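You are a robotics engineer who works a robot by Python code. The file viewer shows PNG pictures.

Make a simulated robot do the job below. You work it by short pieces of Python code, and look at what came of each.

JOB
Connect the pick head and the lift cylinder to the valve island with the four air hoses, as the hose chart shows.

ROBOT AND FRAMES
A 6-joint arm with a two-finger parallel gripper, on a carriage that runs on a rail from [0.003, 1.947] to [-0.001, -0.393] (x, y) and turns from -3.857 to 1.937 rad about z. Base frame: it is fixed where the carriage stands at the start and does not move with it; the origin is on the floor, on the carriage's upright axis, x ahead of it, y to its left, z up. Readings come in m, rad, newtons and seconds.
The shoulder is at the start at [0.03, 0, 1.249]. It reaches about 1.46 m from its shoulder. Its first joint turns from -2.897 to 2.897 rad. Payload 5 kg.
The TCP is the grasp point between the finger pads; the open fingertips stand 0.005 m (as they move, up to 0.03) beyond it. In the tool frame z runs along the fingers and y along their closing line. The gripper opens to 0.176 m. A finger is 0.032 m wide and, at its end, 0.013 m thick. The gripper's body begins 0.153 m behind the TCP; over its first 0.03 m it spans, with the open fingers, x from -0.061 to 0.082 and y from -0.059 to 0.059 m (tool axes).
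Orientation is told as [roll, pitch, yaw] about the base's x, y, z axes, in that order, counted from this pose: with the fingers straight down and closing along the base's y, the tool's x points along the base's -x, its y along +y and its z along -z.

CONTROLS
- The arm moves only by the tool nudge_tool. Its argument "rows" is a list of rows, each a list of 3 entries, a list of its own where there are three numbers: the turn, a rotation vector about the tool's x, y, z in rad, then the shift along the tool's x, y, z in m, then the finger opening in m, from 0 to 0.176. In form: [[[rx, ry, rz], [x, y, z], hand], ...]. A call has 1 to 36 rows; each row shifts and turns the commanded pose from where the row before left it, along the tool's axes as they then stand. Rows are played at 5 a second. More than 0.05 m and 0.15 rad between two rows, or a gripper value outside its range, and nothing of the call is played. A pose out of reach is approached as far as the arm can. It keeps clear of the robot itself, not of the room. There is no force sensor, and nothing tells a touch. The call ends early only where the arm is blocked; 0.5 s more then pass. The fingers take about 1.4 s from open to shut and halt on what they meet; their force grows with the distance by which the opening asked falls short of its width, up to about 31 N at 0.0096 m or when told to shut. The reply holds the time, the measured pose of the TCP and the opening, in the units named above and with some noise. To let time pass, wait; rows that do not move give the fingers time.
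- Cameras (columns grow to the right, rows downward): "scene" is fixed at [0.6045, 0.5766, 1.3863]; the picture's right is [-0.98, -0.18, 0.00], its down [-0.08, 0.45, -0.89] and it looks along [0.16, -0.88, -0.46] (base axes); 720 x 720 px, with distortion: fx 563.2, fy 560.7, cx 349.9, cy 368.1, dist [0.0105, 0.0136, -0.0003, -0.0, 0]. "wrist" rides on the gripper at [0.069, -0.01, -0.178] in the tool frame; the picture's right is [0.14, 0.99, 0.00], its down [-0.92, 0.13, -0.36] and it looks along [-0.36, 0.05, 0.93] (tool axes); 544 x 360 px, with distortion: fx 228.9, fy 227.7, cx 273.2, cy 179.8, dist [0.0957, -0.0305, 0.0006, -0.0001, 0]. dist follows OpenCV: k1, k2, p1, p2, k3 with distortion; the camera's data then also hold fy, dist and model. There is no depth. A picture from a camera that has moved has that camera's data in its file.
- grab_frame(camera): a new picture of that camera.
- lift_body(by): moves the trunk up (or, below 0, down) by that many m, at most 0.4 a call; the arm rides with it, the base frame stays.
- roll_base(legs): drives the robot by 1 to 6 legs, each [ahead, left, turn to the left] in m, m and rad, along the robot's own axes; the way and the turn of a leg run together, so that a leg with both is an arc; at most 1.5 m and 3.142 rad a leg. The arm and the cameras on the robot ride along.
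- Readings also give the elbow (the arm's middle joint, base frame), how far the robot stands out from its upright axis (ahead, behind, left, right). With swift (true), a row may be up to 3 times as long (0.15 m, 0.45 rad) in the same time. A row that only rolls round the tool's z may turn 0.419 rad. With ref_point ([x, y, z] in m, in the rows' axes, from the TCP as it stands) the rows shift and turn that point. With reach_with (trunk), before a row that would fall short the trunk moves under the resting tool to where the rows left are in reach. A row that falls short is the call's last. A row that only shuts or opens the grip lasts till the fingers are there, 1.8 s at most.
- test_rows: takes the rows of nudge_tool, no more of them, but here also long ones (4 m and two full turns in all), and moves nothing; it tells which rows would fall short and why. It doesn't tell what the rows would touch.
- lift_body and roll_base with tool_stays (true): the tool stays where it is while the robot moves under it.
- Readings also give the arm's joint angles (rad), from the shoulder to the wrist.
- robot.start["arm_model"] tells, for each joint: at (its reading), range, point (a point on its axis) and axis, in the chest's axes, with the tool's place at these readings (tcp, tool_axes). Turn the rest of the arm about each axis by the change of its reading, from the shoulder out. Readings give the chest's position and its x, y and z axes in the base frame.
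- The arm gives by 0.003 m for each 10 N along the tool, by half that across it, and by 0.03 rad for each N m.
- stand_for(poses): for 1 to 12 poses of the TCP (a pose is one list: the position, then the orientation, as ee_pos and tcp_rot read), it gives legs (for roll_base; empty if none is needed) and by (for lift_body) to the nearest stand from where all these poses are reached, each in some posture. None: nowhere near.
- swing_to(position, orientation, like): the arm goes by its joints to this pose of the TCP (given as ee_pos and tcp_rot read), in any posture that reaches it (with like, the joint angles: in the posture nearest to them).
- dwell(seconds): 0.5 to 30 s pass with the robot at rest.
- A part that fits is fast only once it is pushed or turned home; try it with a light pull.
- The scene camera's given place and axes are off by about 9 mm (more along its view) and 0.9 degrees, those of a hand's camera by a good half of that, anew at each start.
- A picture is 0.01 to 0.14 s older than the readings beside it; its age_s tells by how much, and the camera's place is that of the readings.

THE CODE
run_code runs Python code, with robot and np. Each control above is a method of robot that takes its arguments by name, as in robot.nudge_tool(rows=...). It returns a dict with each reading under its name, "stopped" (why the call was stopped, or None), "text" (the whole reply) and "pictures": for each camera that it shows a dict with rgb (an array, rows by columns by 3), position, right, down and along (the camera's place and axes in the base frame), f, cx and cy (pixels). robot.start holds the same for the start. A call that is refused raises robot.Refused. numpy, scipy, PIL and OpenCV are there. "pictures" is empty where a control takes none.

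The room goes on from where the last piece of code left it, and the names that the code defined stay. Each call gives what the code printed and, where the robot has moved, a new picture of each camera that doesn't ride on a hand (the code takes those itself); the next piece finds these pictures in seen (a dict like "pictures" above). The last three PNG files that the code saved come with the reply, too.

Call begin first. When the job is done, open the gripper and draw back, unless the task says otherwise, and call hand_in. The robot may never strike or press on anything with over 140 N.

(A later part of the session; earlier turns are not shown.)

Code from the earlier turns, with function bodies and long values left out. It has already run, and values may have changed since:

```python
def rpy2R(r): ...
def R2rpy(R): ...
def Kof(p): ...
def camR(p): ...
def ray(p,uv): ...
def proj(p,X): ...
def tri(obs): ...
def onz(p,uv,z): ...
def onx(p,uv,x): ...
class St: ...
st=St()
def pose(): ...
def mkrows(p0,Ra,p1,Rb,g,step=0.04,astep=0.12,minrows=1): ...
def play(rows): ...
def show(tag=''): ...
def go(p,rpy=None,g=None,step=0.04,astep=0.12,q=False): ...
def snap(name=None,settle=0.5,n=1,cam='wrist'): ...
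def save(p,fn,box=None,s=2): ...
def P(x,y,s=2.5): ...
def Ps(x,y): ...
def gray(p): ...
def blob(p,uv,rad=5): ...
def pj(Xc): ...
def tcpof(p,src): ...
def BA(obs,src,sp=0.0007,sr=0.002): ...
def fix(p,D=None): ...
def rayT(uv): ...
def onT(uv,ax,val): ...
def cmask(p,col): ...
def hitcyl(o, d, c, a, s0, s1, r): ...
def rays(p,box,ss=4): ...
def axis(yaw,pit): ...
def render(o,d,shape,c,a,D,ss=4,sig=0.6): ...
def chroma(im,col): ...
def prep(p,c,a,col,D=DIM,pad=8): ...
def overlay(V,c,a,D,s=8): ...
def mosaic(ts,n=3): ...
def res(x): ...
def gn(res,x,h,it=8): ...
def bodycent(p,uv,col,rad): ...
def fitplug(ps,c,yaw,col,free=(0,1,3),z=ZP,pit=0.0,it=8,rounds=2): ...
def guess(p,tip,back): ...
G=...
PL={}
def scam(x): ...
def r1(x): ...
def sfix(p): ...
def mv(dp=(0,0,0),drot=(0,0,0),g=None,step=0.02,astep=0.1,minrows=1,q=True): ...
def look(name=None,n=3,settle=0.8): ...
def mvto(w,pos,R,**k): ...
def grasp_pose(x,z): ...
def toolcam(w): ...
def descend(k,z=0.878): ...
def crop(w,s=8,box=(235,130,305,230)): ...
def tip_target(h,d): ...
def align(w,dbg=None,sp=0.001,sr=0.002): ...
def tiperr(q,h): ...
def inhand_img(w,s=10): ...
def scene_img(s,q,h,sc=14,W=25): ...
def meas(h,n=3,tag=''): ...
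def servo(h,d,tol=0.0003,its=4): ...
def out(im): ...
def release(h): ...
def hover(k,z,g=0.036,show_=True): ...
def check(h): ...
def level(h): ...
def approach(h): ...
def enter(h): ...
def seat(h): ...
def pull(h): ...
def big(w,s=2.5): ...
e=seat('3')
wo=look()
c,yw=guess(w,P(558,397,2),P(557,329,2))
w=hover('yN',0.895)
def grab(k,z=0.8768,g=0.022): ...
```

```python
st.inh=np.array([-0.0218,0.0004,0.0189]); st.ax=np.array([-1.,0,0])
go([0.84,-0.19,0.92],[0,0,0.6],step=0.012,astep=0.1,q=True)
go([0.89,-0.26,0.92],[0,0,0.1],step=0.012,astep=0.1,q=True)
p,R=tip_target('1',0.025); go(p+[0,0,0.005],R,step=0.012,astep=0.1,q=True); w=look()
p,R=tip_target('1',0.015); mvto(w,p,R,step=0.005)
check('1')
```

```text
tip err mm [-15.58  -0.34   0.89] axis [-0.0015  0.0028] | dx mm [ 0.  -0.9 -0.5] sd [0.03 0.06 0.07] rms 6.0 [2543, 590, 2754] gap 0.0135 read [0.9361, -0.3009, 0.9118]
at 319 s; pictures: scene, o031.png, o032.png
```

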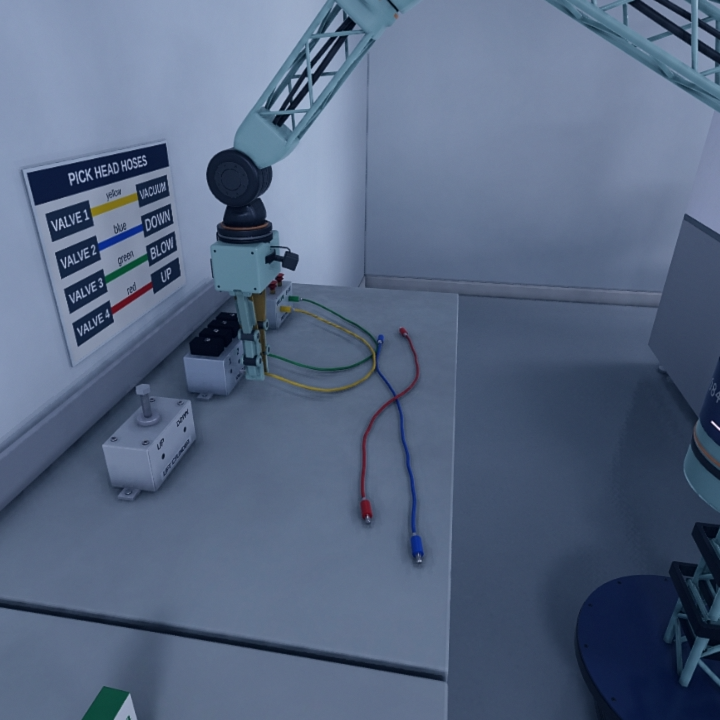

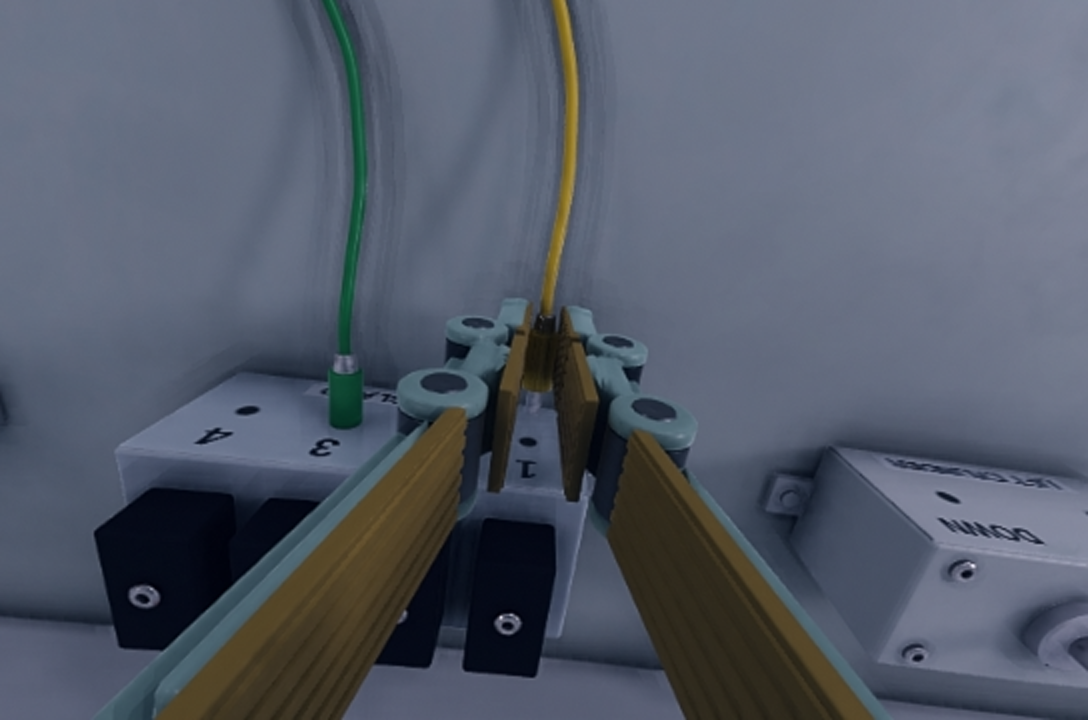

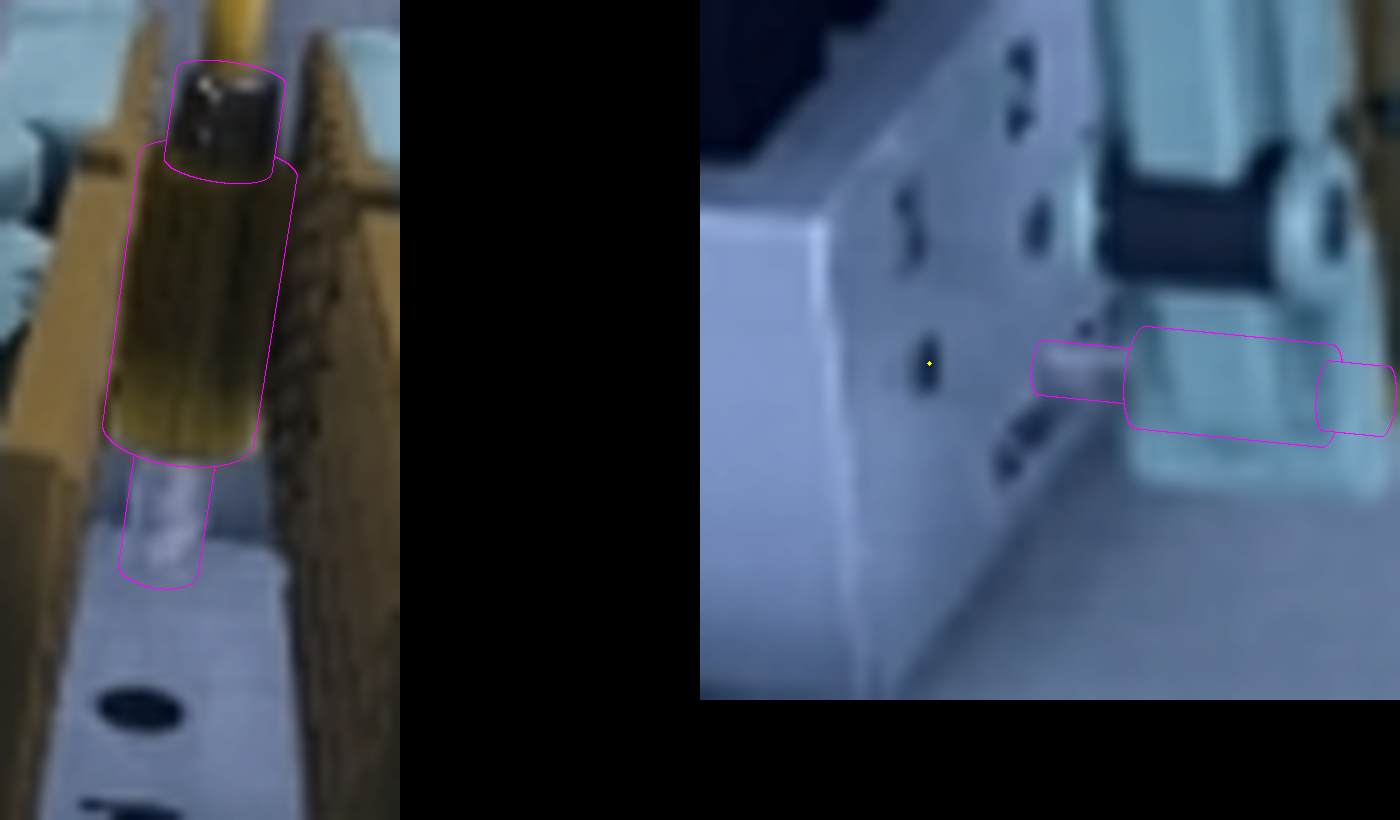

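```python
def insert(h):
    approach(h); enter(h); e,a=tiperr(st.q,h)
    if e[0]<0.0026: print('not in'); return
    e=seat(h)
    if e[0]>0.013: pull(h)
insert('1')
```

```text
tip err mm [-4.93  0.14  0.09] axis [-0.0017  0.0028] | dx mm [ 0.4 -0.7 -0.8] sd [0.03 0.06 0.06] rms 6.2 [2596, 364, 2466] gap 0.0135 read [0.9466, -0.3005, 0.9118]
 tip err mm [-2.96  0.46 -0.26] axis [-0.002   0.0058] | dx mm [-0.2 -0.1 -0.7] sd [0.03 0.07 0.06] rms 6.2 [2614, 328, 2425] gap 0.0135 read [0.9487, -0.3013, 0.9109]
 tip err mm [-1.93  0.62 -0.44] axis [-0.0017  0.0048] | dx mm [ 0.4  0.1 -0.4] sd [0.03 0.07 0.06] rms 6.0 [2615, 306, 2402] gap 0.0135 read [0.9501, -0.301, 0.9102]
 tip err mm [-1.8  -0.37  0.45] axis [-0.0022  0.003 ] | dx mm [-0.1 -0.3 -0.5] sd [0.03 0.07 0.07] rms 6.1 [2534, 289, 2360] gap 0.0135 read [0.9504, -0.3012, 0.9119]
cmd 1 tip err mm [ 0.83 -0.08  0.05] axis [-0.002   0.0052] | dx mm [-0.   0.   0.6] sd [0.03 0.07 0.07] rms 6.2 [2539, 239, 2297] gap 0.0135 read [0.9518, -0.3011, 0.9102]
cmd 4 tip err mm [ 3.3  -0.28 -0.03] axis [-0.0025  0.003 ] | dx mm [-0.5 -0.3 -0.4] sd [0.03 0.07 0.07] rms 6.1 [2480, 186, 2219] gap 0.0135 read [0.9553, -0.3011, 0.9116]
cmd 7.0 tip err mm [ 4.94 -0.19  0.09] axis [-0.0038  0.0006] | dx mm [-0.6 -0.5 -0.7] sd [0.03 0.07 0.06] rms 6.3 [2444, 151, 2157] gap 0.0135 read [0.9568, -0.301, 0.9127]
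cmd 10.0 tip err mm [ 8.1  -0.37 -0.  ] axis [-0.0013  0.0004] | dx mm [ 0.4 -0.7 -0.5] sd [0.03 0.08 0.07] rms 6.6 [2403, 89, 2073] gap 0.0135 read [0.9585, -0.302, 0.9113]
cmd 13.0 tip err mm [ 9.68 -0.21  0.04] axis [-0.0013 -0.0026] | dx mm [-0.4 -0.2 -0.8] sd [0.03 0.08 0.07] rms 6.4 [2398, 54, 2016] gap 0.0135 read [0.962, -0.3015, 0.9119]
cmd 15.0 tip err mm [10.36 -0.22  0.13] axis [-0.0012 -0.0041] | dx mm [ 0.1 -0.4  1. ] sd [0.03 0.08 0.07] rms 6.4 [2388, 1985] gap 0.0135 read [0.9621, -0.301, 0.9104]
cmd 17.0 tip err mm [13.21 -0.25 -0.04] axis [-0.0017 -0.0042] | dx mm [-0.6 -0.5 -0.3] sd [0.03 0.08 0.07] rms 6.6 [2405, 1909] gap 0.0135 read [0.9659, -0.3014, 0.9112]
cmd 18.5 tip err mm [14.66 -0.23  0.18] axis [-0.0021 -0.0032] | dx mm [-0.3 -0.9 -0.4] sd [0.03 0.08 0.07] rms 6.6 [2405, 1864] gap 0.0135 read [0.9668, -0.3011, 0.9118]
cmd 14.0 tip err mm [14.67 -0.17  0.27] axis [-0.0024  0.0069] | dx mm [-0.5 -0.6  0.4] sd [0.03 0.08 0.06] rms 6.6 [2461, 1910] gap 0.0135 read [0.9666, -0.3011, 0.9115]
cmd 11.5 tip err mm [14.64 -0.27  0.21] axis [-0.0033  0.0114] | dx mm [-0.2 -1.2 -0.2] sd [0.03 0.08 0.07] rms 6.3 [2487, 1929] gap 0.0135 read [0.9665, -0.301, 0.9114]
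cmd 14.0 tip err mm [14.6  -0.2   0.25] axis [-0.0021  0.0071] | dx mm [ 0.  -0.5 -0.3] sd [0.03 0.08 0.06] rms 6.6 [2449, 1912] gap 0.0135 read [0.9665, -0.3011, 0.9115]
at 340 s; pictures: scene, o033.png, o034.png
```

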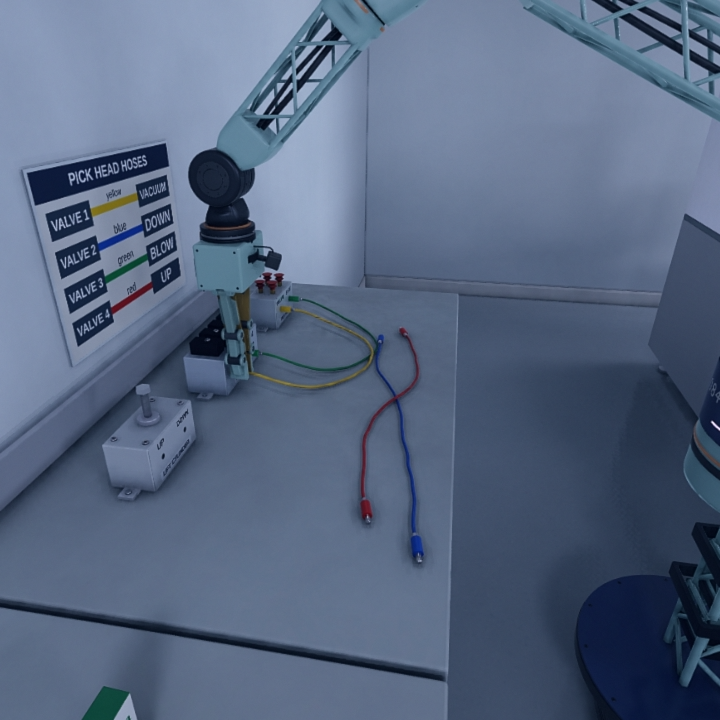

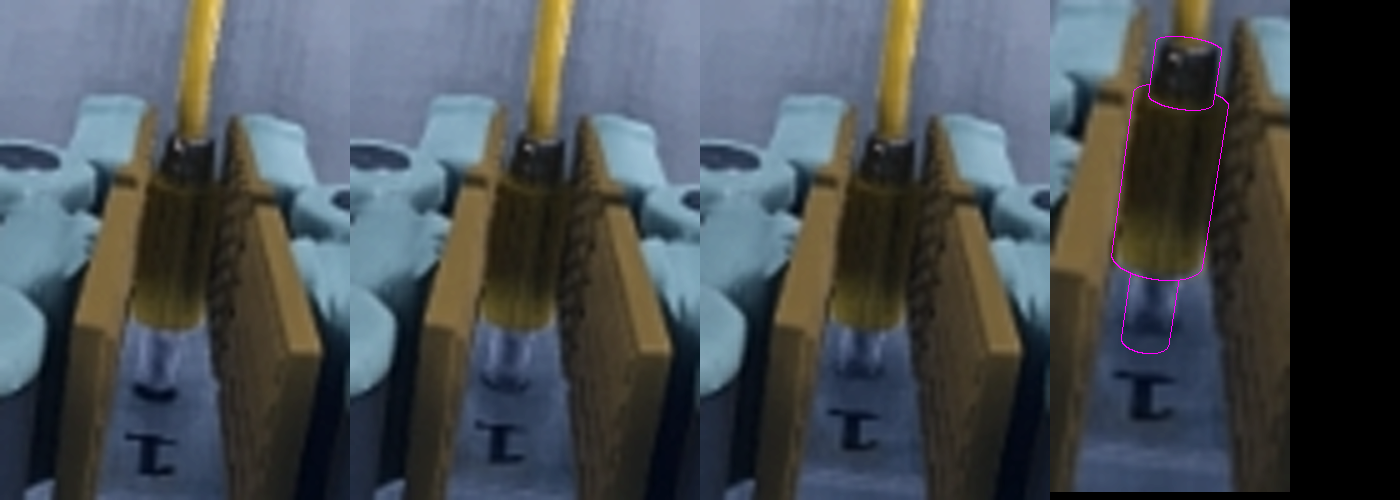

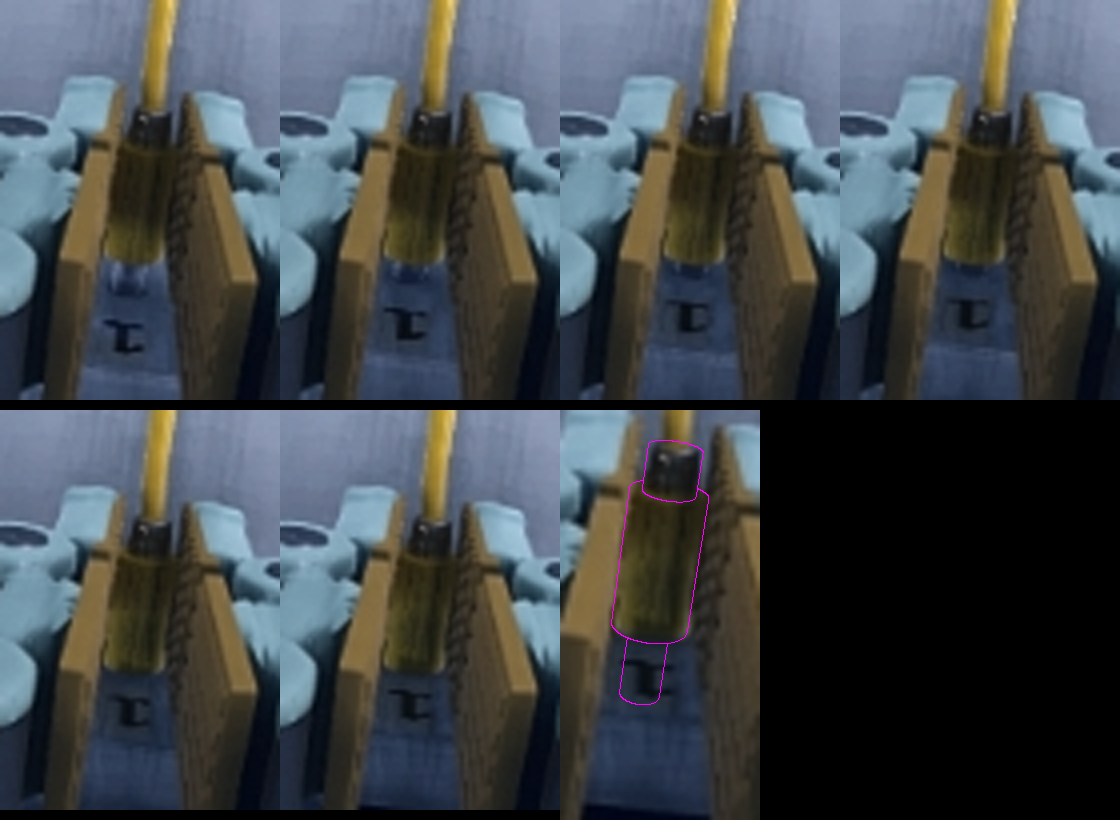

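```python
for c in (0.0195,0.0145):
    mv([c-st.cmd,0,0],step=0.003); st.cmd=c; meas('1',tag='cmd %.1f'%(c*1000))
release('1')
go([0.78,-0.5,1.0],[0,0,-0.6],g=0.06,q=True)
w=hover('rF',0.93,g=0.06); w=hover('rF',0.895)
```

```text
cmd 19.5 tip err mm [14.68 -0.21  0.17] axis [-0.0023 -0.0029] | dx mm [-0.5 -1.2 -0.2] sd [0.03 0.08 0.07] rms 6.6 [2409, 1865] gap 0.0135 read [0.9669, -0.3011, 0.9117]
cmd 14.5 tip err mm [14.68 -0.14  0.25] axis [-0.0022  0.005 ] | dx mm [-1.4 -0.1 -0.4] sd [0.03 0.09 0.07] rms 6.0 [2452, 1901] gap 0.0135 read [0.9667, -0.3011, 0.9115]
rF [ 0.6955 -0.6307  0.859  -1.1765  0.    ] rms 0.049 in tool [-0.0223  0.0002  0.0703] dyaw -0.010 tp [ 0.6865 -0.61    0.9292] [-0.0003 -0.0039 -1.1666]
rF [ 0.6954 -0.6314  0.859  -1.1767  0.    ] rms 0.058 in tool [-0.0211 -0.0004  0.0346] dyaw -0.001 tp [ 0.6877 -0.6116  0.8935] [-0.0008 -0.003  -1.1757]
at 353 s; pictures: scene, o035.png, o036.png
```

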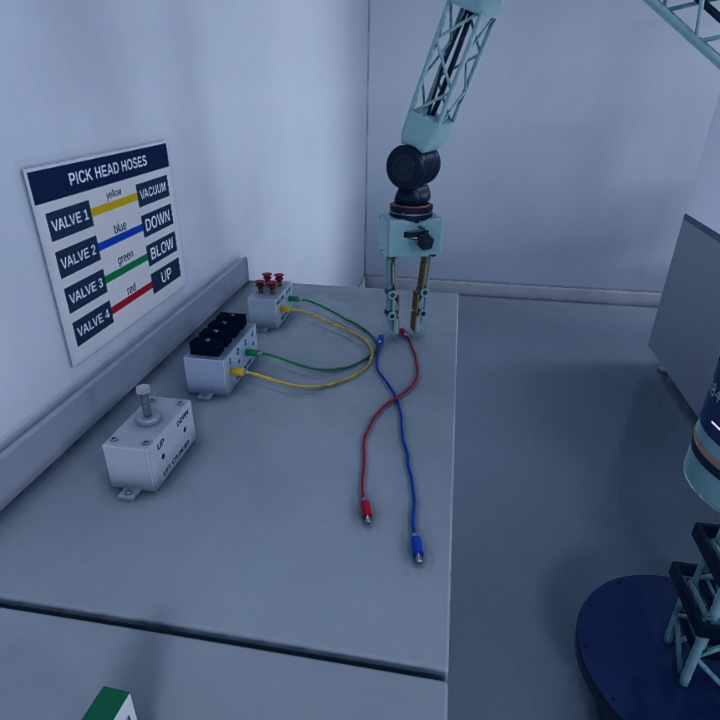

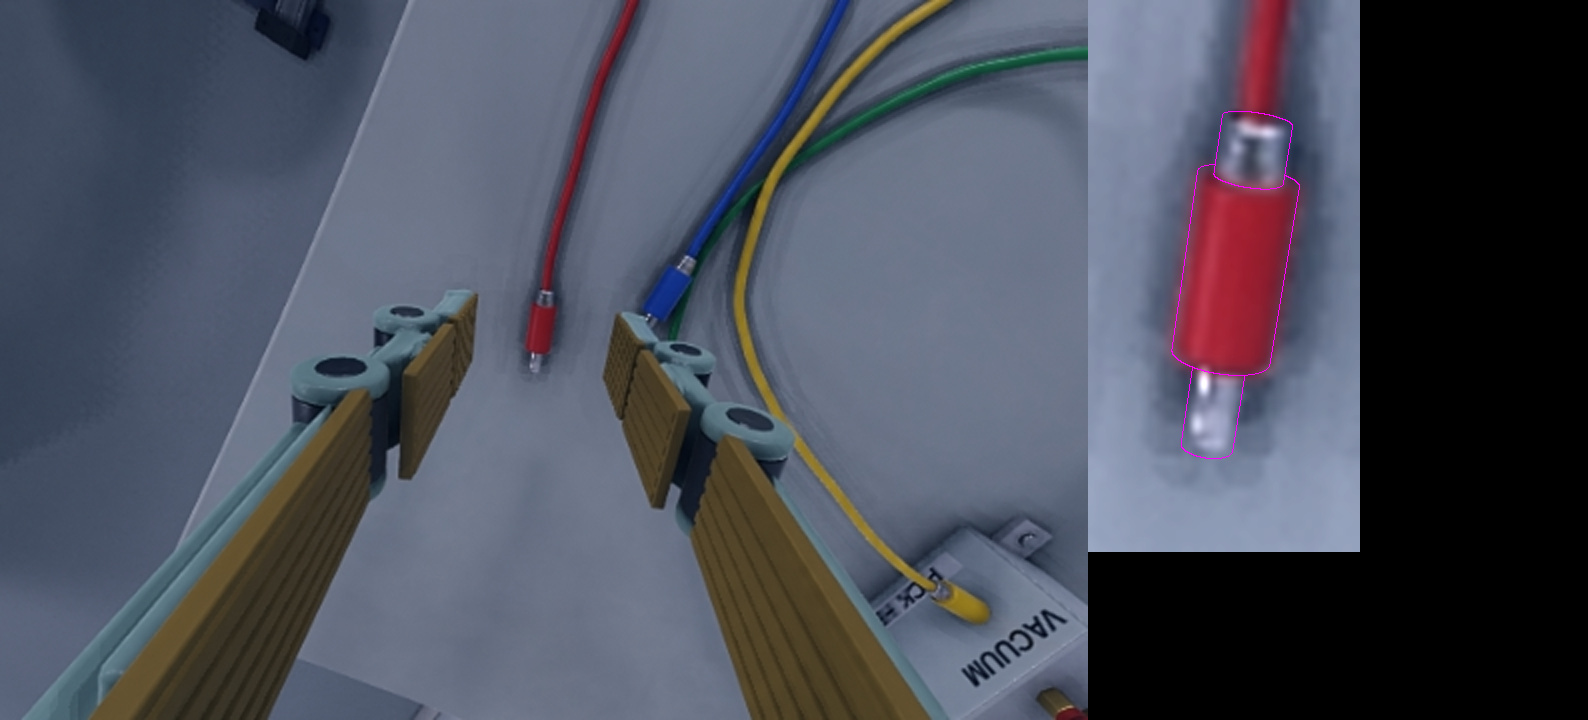

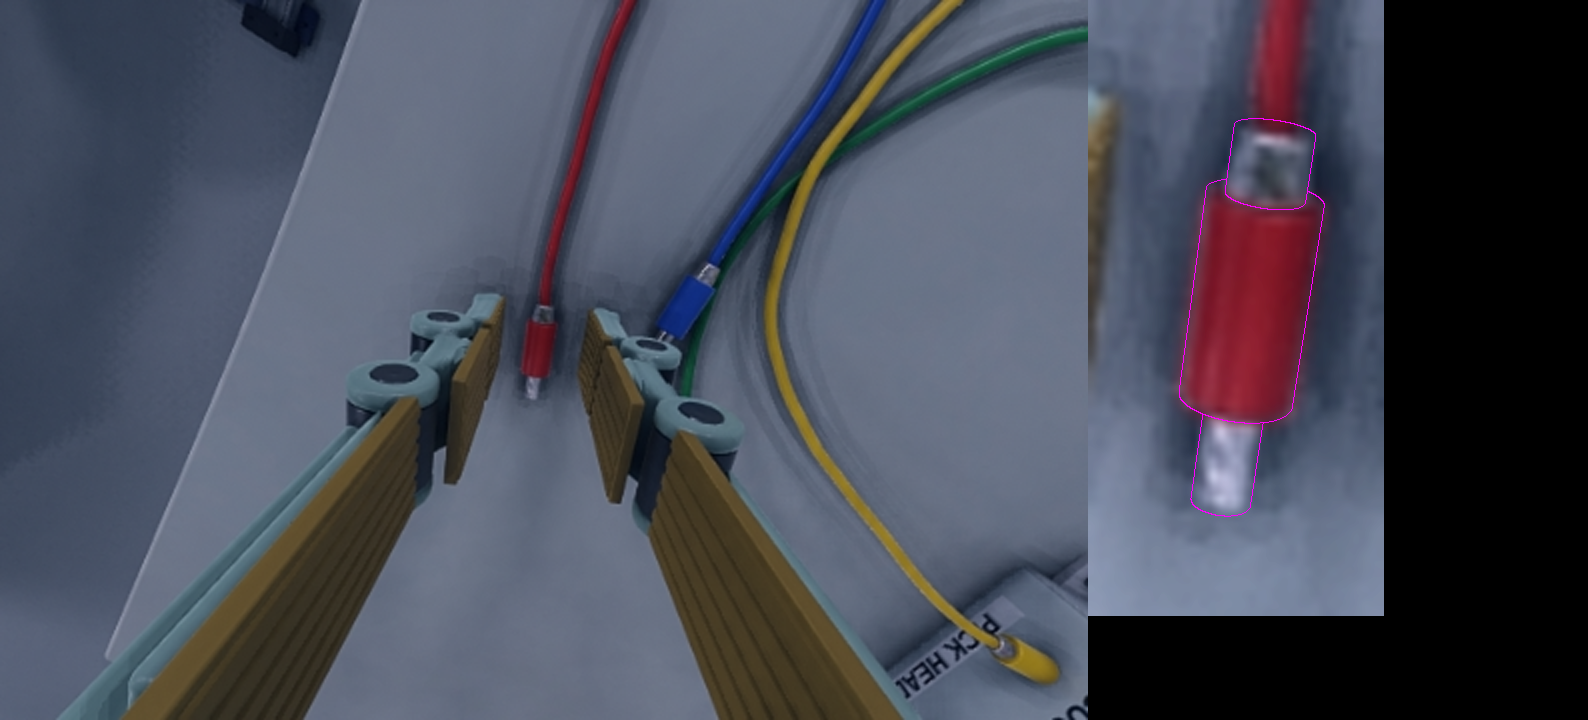

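```python
grab('rF')
```

```text
first [ 0.6873 -0.6109  0.8813] [ 0.6965 -0.6316  0.859  -1.1786  0.    ]
rF [ 0.6965 -0.6307  0.859  -1.1758  0.    ] rms 0.092 in tool [-0.0209 -0.      0.0192] dyaw 0.004 tp [ 0.6885 -0.6114  0.8782] [ 0.0009 -0.0007 -1.1802]
closed 0.0136 [-0.021  -0.0011  0.0195]
lifted 0.0136 inh [-0.0209  0.0003  0.0194] [-1. -0.  0.]
at 361 s; pictures: scene, o037.png
```

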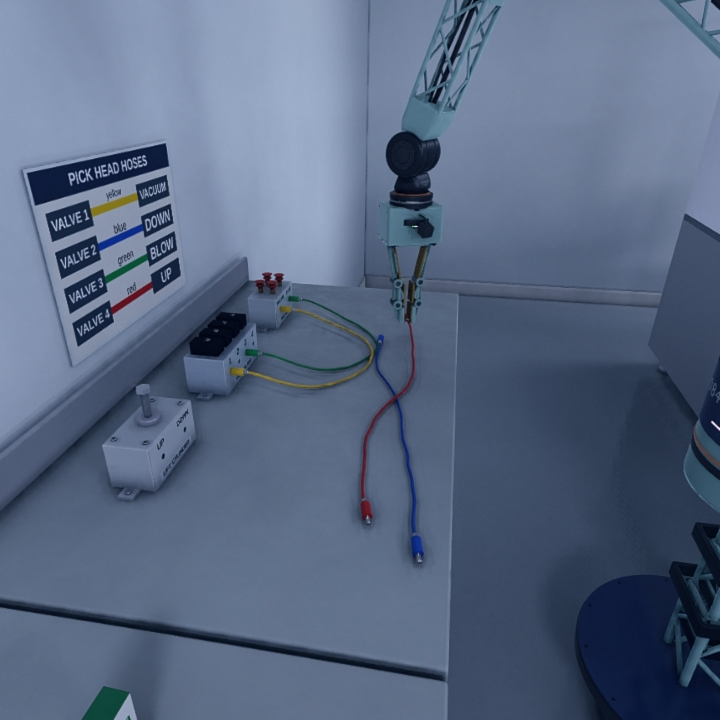

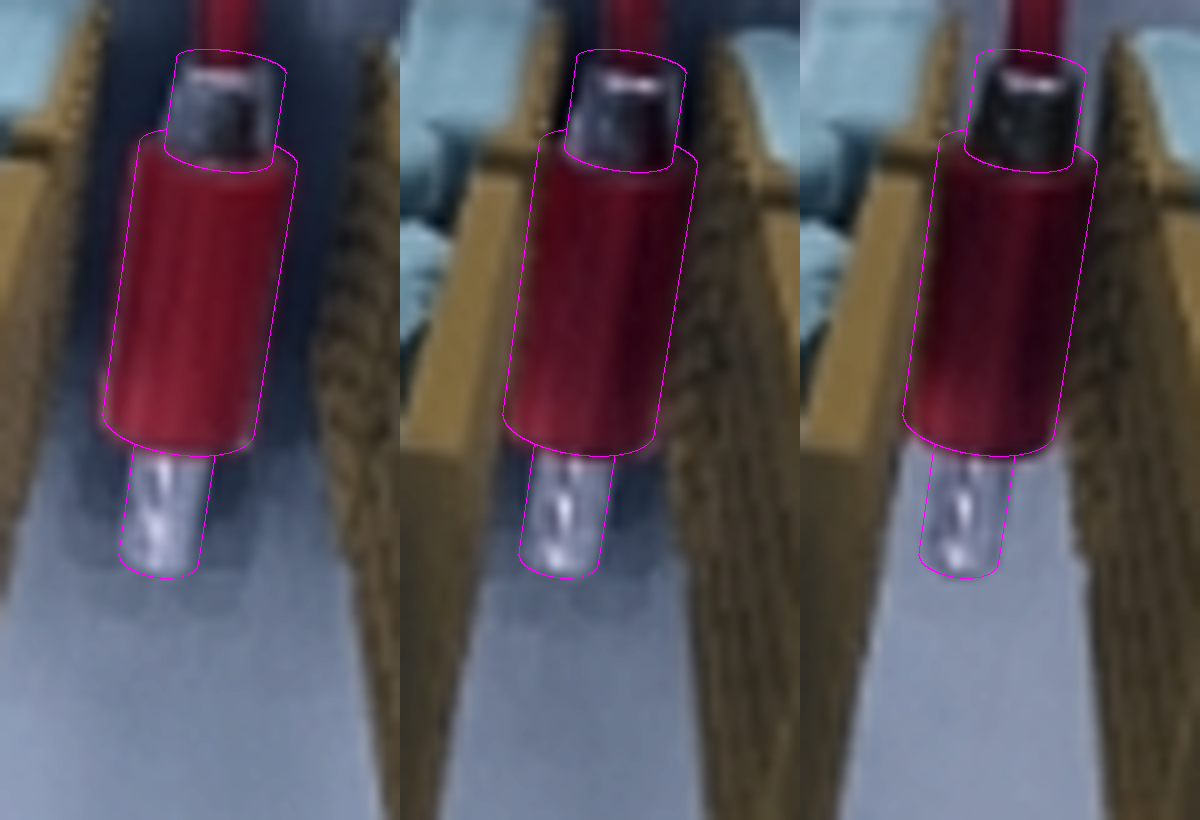

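```python
st.inh=np.array([-0.0211,0.0003,0.0189]); st.ax=np.array([-1.,0,0])
go([0.71,-0.58,0.98],[0,0,-1.1],step=0.012,astep=0.1,q=True)
go([0.81,-0.54,0.98],[0,0,-0.7],step=0.012,astep=0.1,q=True)
go([0.89,-0.45,0.96],[0,0,-0.15],step=0.012,astep=0.1,q=True)
p,R=tip_target('4',0.02); go(p+[0,0,0.025],R,step=0.012,astep=0.1,q=True); w=look(); big(w,2)
```

```text
at 370 s; pictures: scene, o038.png
```

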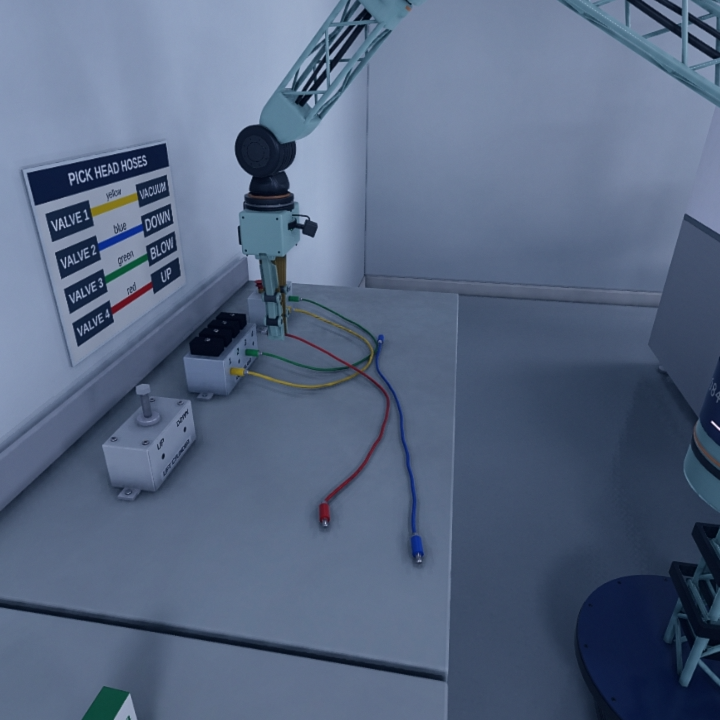

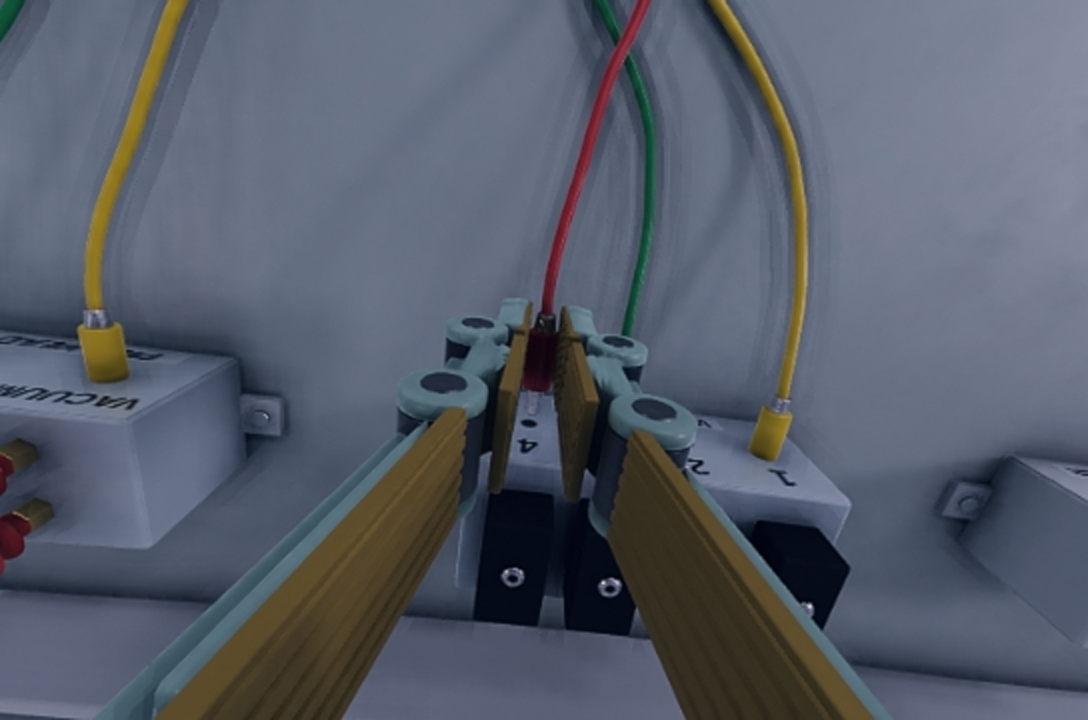

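```python
p,R=tip_target('4',0.015); mvto(w,p,R,step=0.005)
check('4')
```

```text
tip err mm [-15.85  -1.07  -0.51] axis [-0.0037 -0.0014] | dx mm [-0.6 -0.1  0. ] sd [0.03 0.07 0.09] rms 5.7 [68, 807, 602, 1547] gap 0.0136 read [0.937, -0.4283, 0.9109]
at 372 s; pictures: scene, o039.png, o040.png
```

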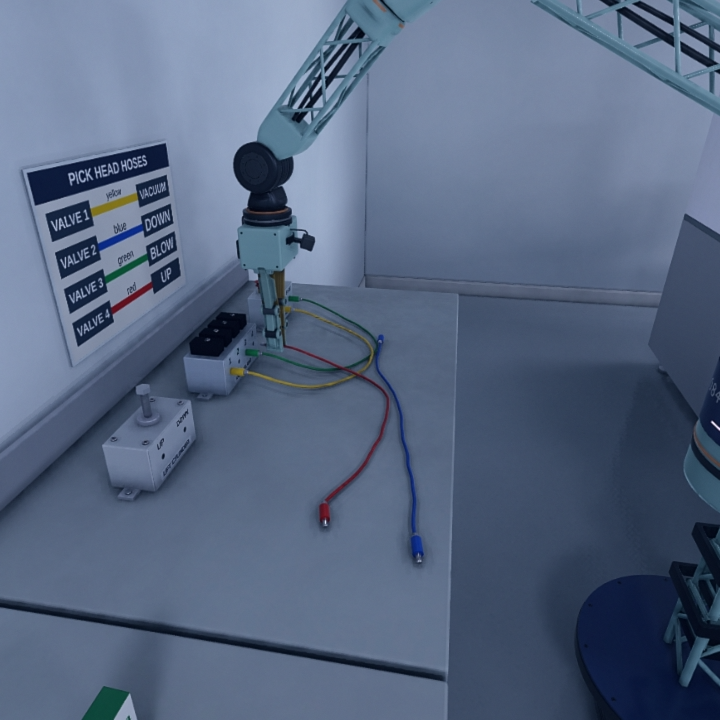

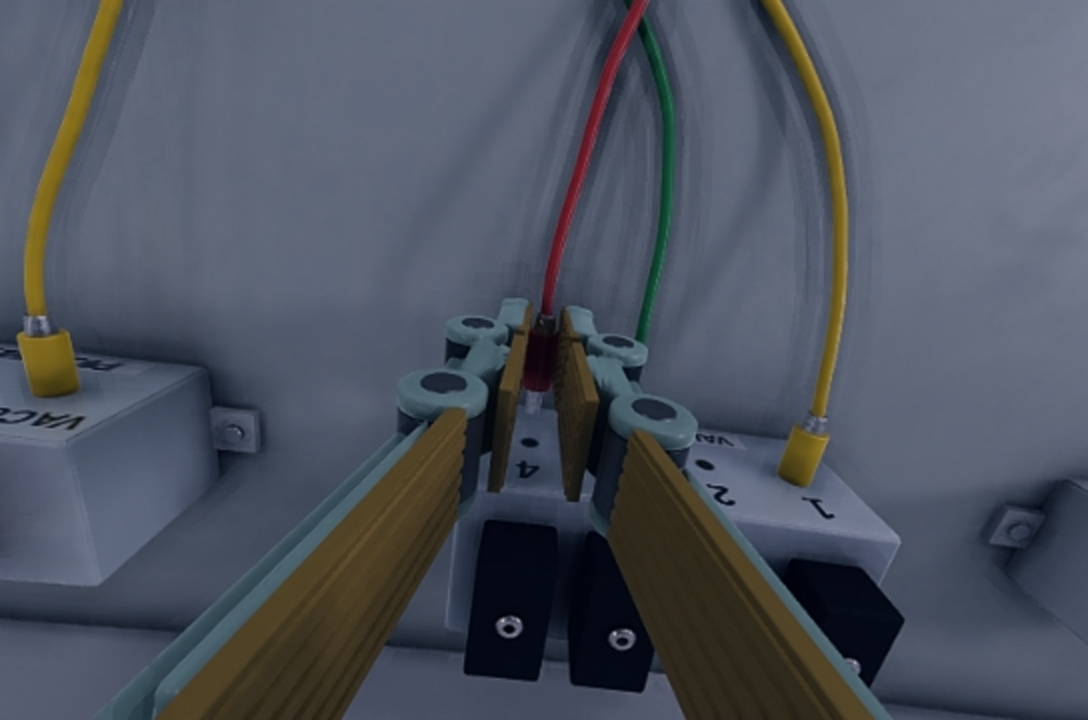

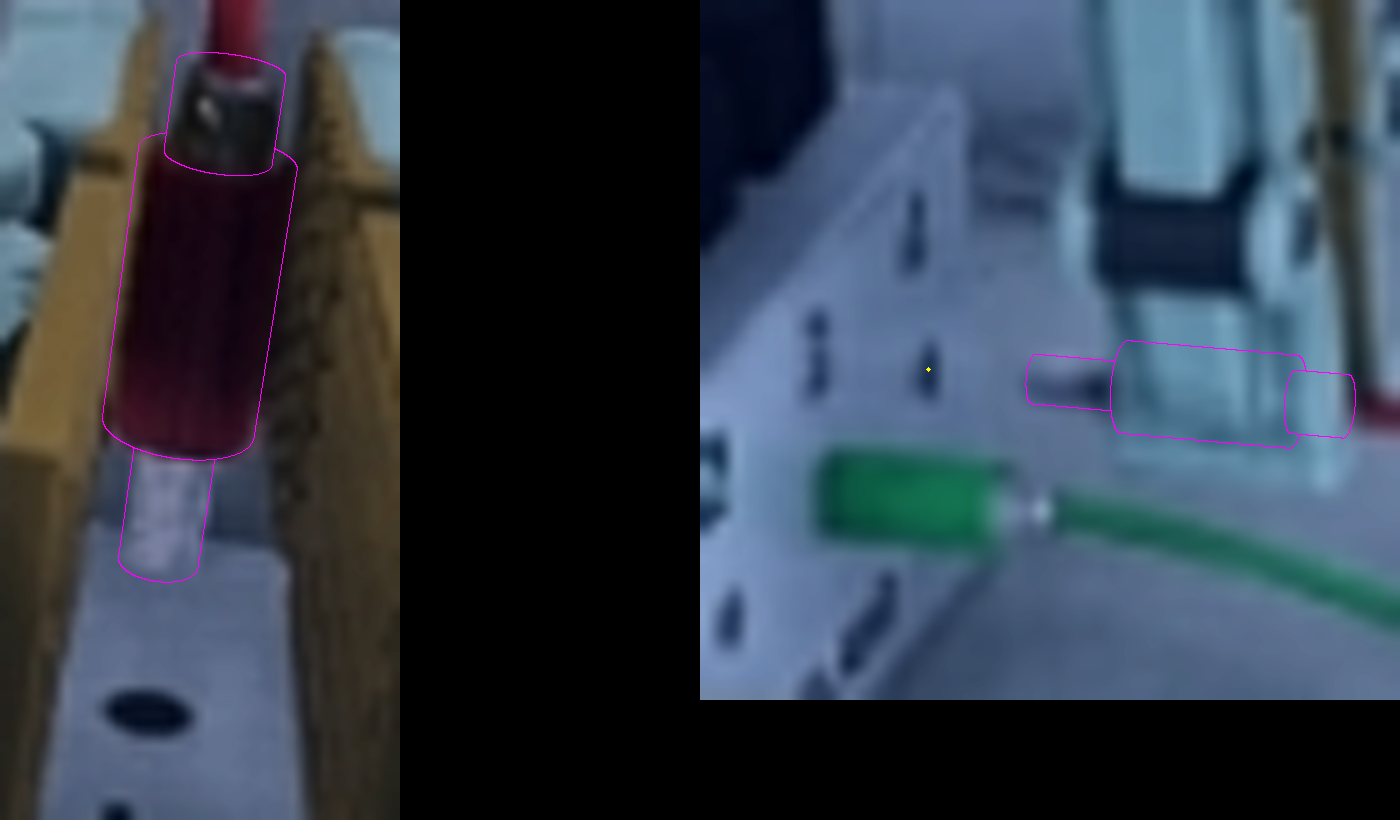

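```python
def seat(h):
    ims=[]
    for c in (0.007,0.010,0.013,0.015,0.017,0.0185,0.0195):
        mv([c-st.cmd,0,0],step=0.002); st.cmd=c; e,a=meas(h,tag='cmd %.1f'%(c*1000)); ims.append(crop(st.q,4))
        if c-e[0]>0.0062 or st.r['finger_gap']<0.012: print('LAG'); break
    out(mosaic(ims+[inhand_img(st.q,5)],4)); return e
insert('4')
```

```text
tip err mm [-4.75  0.11  0.3 ] axis [0.0054 0.002 ] | dx mm [-0.3 -1.2  1.2] sd [0.03 0.09 0.08] rms 5.8 [707, 342, 1532] gap 0.0136 read [0.9485, -0.4266, 0.9101]
 tip err mm [-2.69  0.43  0.36] axis [0.0056 0.0039] | dx mm [ 0.6 -0.4  0.6] sd [0.03 0.09 0.08] rms 6.0 [688, 296, 1520] gap 0.0136 read [0.9485, -0.4265, 0.9107]
cmd 1 tip err mm [ 0.38 -0.07  0.33] axis [0.0058 0.0017] | dx mm [-0.2 -1.5  0.4] sd [0.03 0.09 0.08] rms 6.4 [674, 229, 1527] gap 0.0136 read [0.953, -0.4267, 0.911]
cmd 4 tip err mm [ 3.01 -0.42  0.32] axis [0.0044 0.0006] | dx mm [ 0.1 -0.9  0.5] sd [0.03 0.09 0.08] rms 5.5 [657, 174, 1538] gap 0.0136 read [0.9553, -0.4272, 0.9115]
cmd 7.0 tip err mm [ 6.37 -0.39  0.35] axis [ 0.0032 -0.0014] | dx mm [-0.5  0.3  0.2] sd [0.03 0.1  0.08] rms 5.6 [632, 1523, 105] gap 0.0136 read [0.9594, -0.4278, 0.911]
cmd 10.0 tip err mm [ 7.72 -0.48  0.47] axis [ 0.003  -0.0046] | dx mm [-0.6 -0.5  0.7] sd [0.03 0.1  0.08] rms 6.0 [617, 1514, 73] gap 0.0136 read [0.9613, -0.4273, 0.9111]
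cmd 13.0 tip err mm [ 8.9  -0.49  0.38] axis [ 0.0042 -0.0034] | dx mm [-0.3 -0.   0.3] sd [0.03 0.11 0.08] rms 6.0 [608, 1530, 52] gap 0.0136 read [0.9615, -0.4283, 0.911]
cmd 15.0 tip err mm [11.21 -0.49  0.34] axis [ 0.0041 -0.0063] | dx mm [-0.  -1.5  0.7] sd [0.03 0.1  0.07] rms 6.4 [587, 1562] gap 0.0136 read [0.964, -0.427, 0.911]
cmd 17.0 tip err mm [13.7  -0.44  0.23] axis [ 0.0043 -0.0046] | dx mm [-1.  -0.6 -0.7] sd [0.03 0.11 0.08] rms 6.1 [571, 1601] gap 0.0136 read [0.9675, -0.4268, 0.9122]
cmd 18.5 tip err mm [13.69 -0.46  0.29] axis [ 0.004  -0.0066] | dx mm [-0.7 -0.9 -0.4] sd [0.03 0.1  0.07] rms 6.5 [567, 1594] gap 0.0136 read [0.9676, -0.4268, 0.9122]
cmd 19.5 tip err mm [13.71 -0.43  0.22] axis [ 0.0031 -0.0088] | dx mm [-0.7 -0.4 -0.6] sd [0.03 0.1  0.08] rms 6.3 [557, 1589] gap 0.0136 read [0.9677, -0.4268, 0.9123]
cmd 14.0 tip err mm [13.75 -0.44  0.24] axis [0.0028 0.0017] | dx mm [-1.4 -1.1 -0.4] sd [0.03 0.11 0.08] rms 5.6 [580, 1636] gap 0.0136 read [0.9675, -0.4268, 0.912]
cmd 11.5 tip err mm [13.66 -0.38  0.33] axis [0.004  0.0081] | dx mm [-1.  -1.2 -0.1] sd [0.03 0.11 0.08] rms 5.5 [586, 1651] gap 0.0136 read [0.9672, -0.4268, 0.9118]
cmd 14.0 tip err mm [13.64 -0.44  0.28] axis [0.0041 0.0026] | dx mm [-0.7 -0.4 -0.2] sd [0.03 0.11 0.08] rms 5.9 [579, 1632] gap 0.0136 read [0.9673, -0.4268, 0.912]
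at 391 s; pictures: scene, o041.png, o042.png
```

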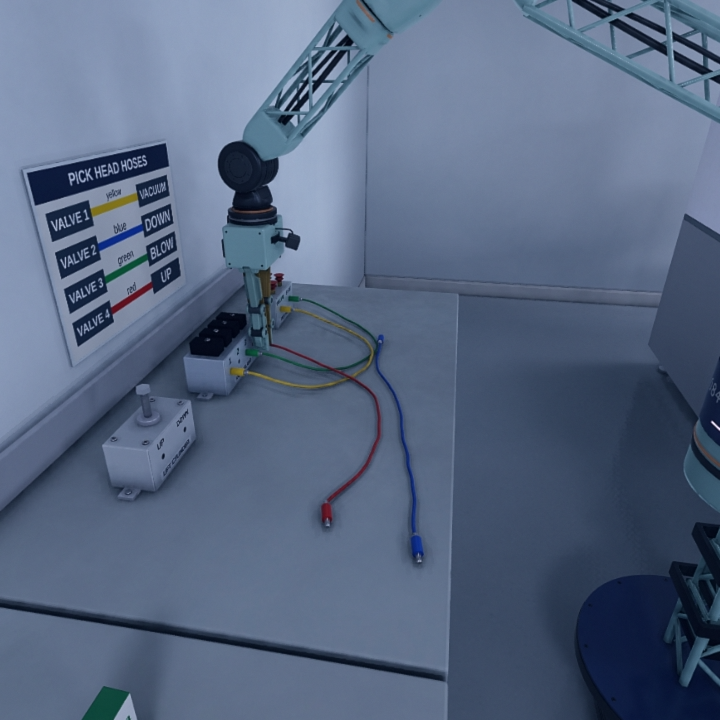

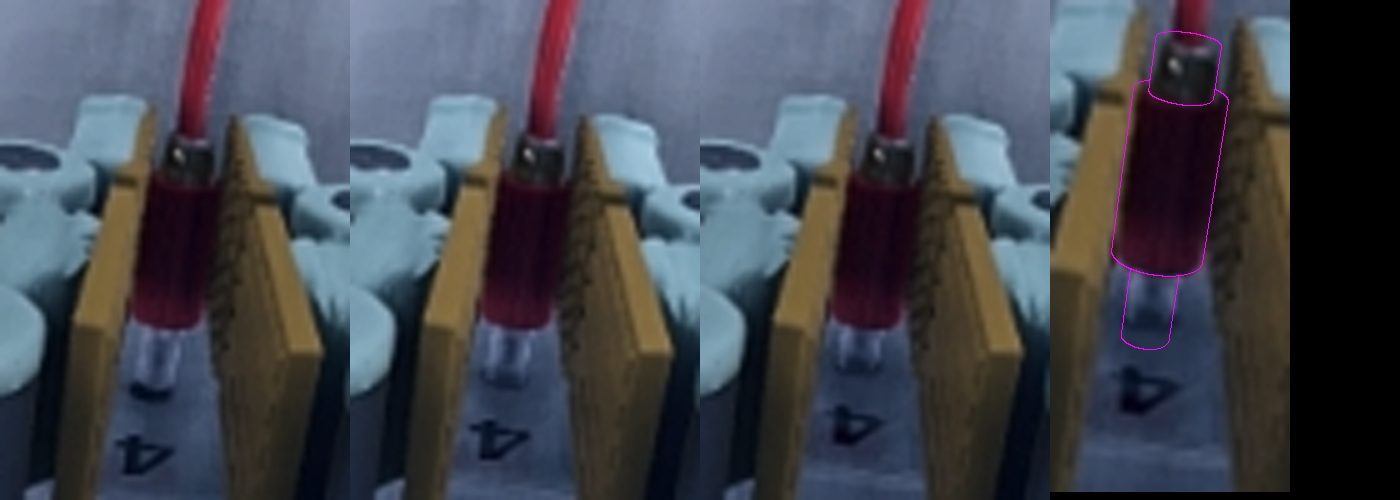

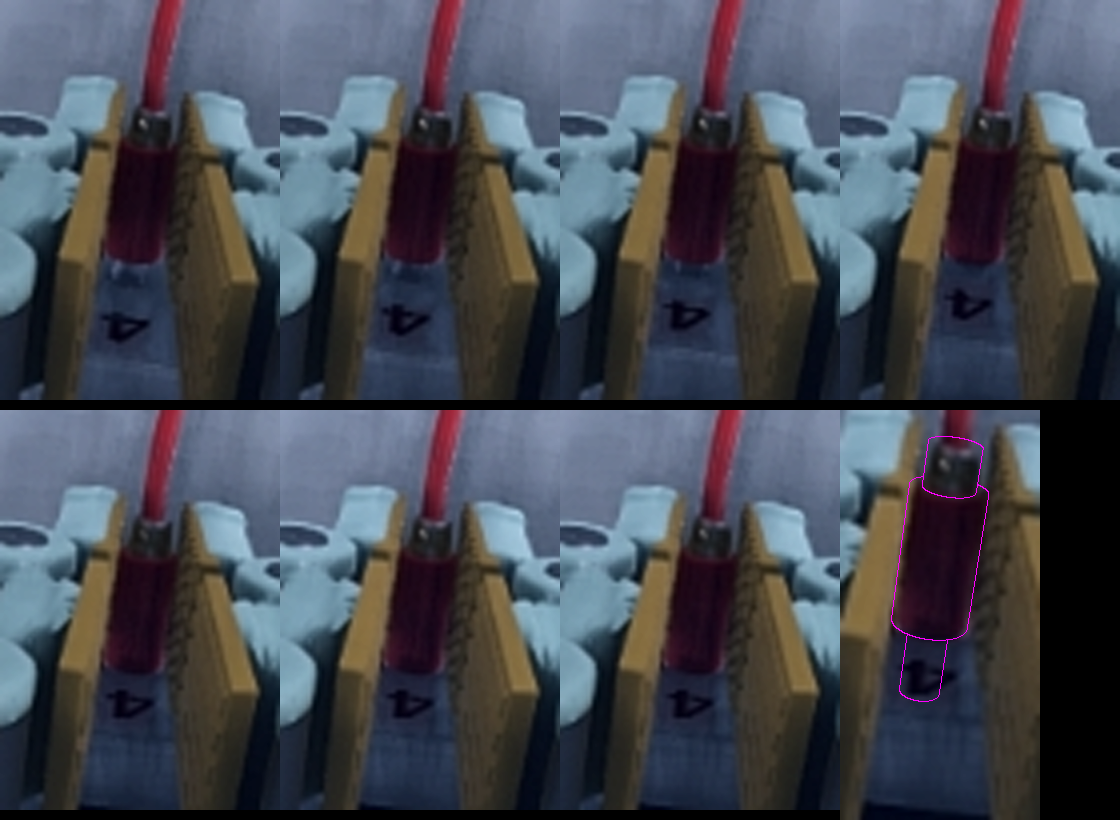

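```python
release('4')
s=sfix(snap(cam='scene',n=3,settle=0))
c,yw=guess(s,(328,526),(326,501)); x,e,_=fitplug([s],c,yw,'red'); PL['rN']=x; print(x,e)
go([0.8,-0.15,1.0],[0,0,0.9],g=0.06,q=True)
w=hover('rN',0.93,g=0.06,show_=False); w=hover('rN',0.895)
```

```text
[0.735  0.0226 0.859  1.7221 0.    ] 0.10529583478457528
rN [0.7338 0.0231 0.859  1.8045 0.    ] rms 0.064 in tool [-0.0229  0.0004  0.073 ] dyaw 0.080 tp [0.7376 0.0006 0.9321] [-0.001   0.0006  1.7248]
rN [0.733  0.0235 0.859  1.8161 0.    ] rms 0.079 in tool [-0.023   0.0006  0.037 ] dyaw 0.015 tp [0.7386 0.0013 0.896 ] [-0.0055  0.0003  1.8009]
at 403 s; pictures: scene, o043.png
```

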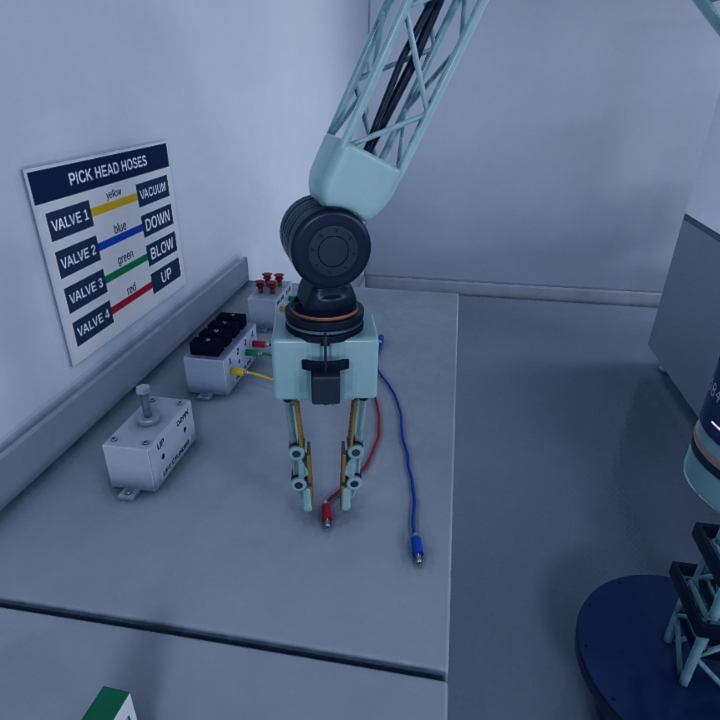

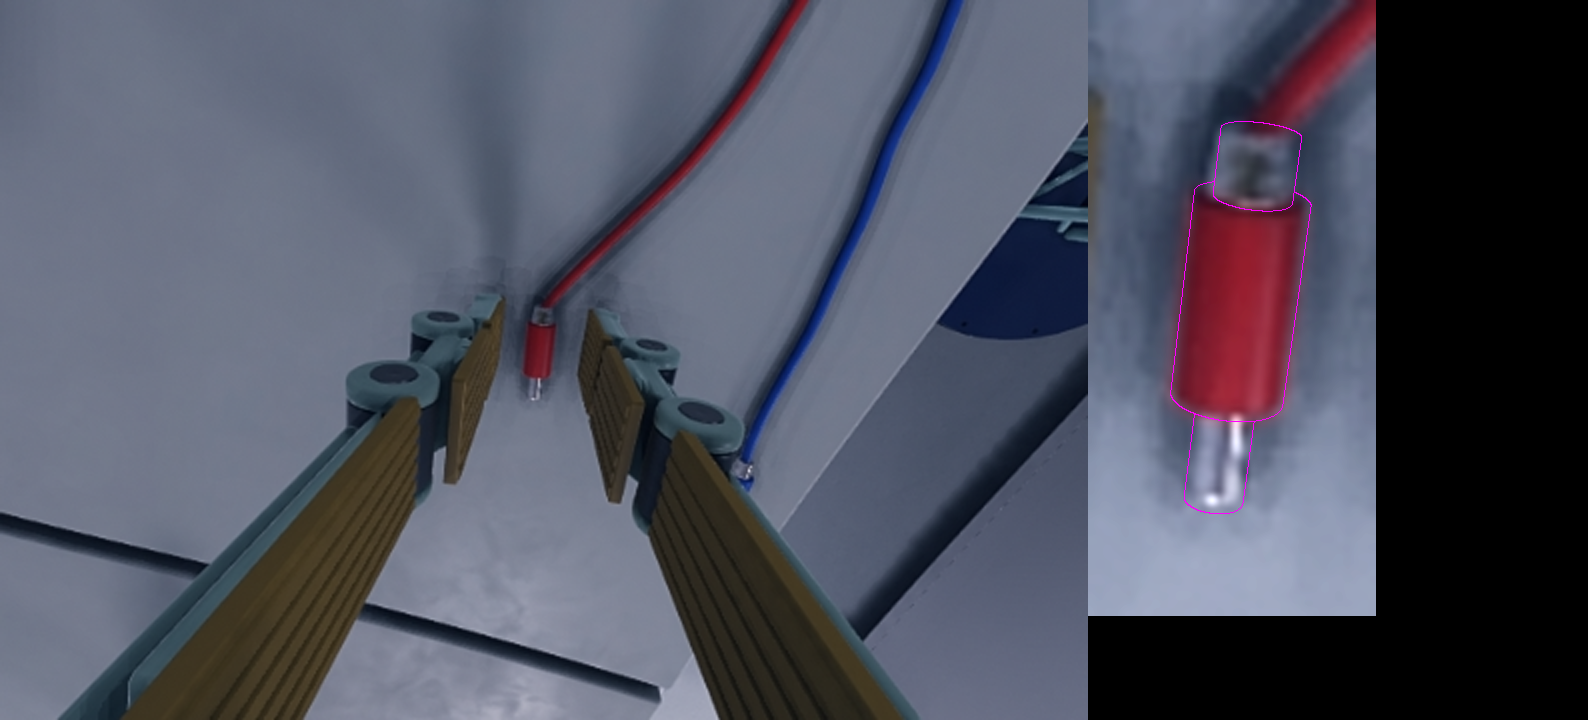

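```python
grab('rN')
```

```text
first [0.7372 0.0028 0.8792] [0.7322 0.0225 0.859  1.8107 0.    ]
rN [0.7332 0.0227 0.859  1.8225 0.    ] rms 0.098 in tool [-0.0215  0.0006  0.0198] dyaw 0.010 tp [0.7389 0.0019 0.8787] [-0.002  -0.0041  1.8127]
closed 0.0138 [-0.021   0.0001  0.0187]
lifted 0.0138 inh [-0.0212  0.0003  0.0192] [-1.      0.      0.0028]
at 411 s; pictures: scene, o044.png
```

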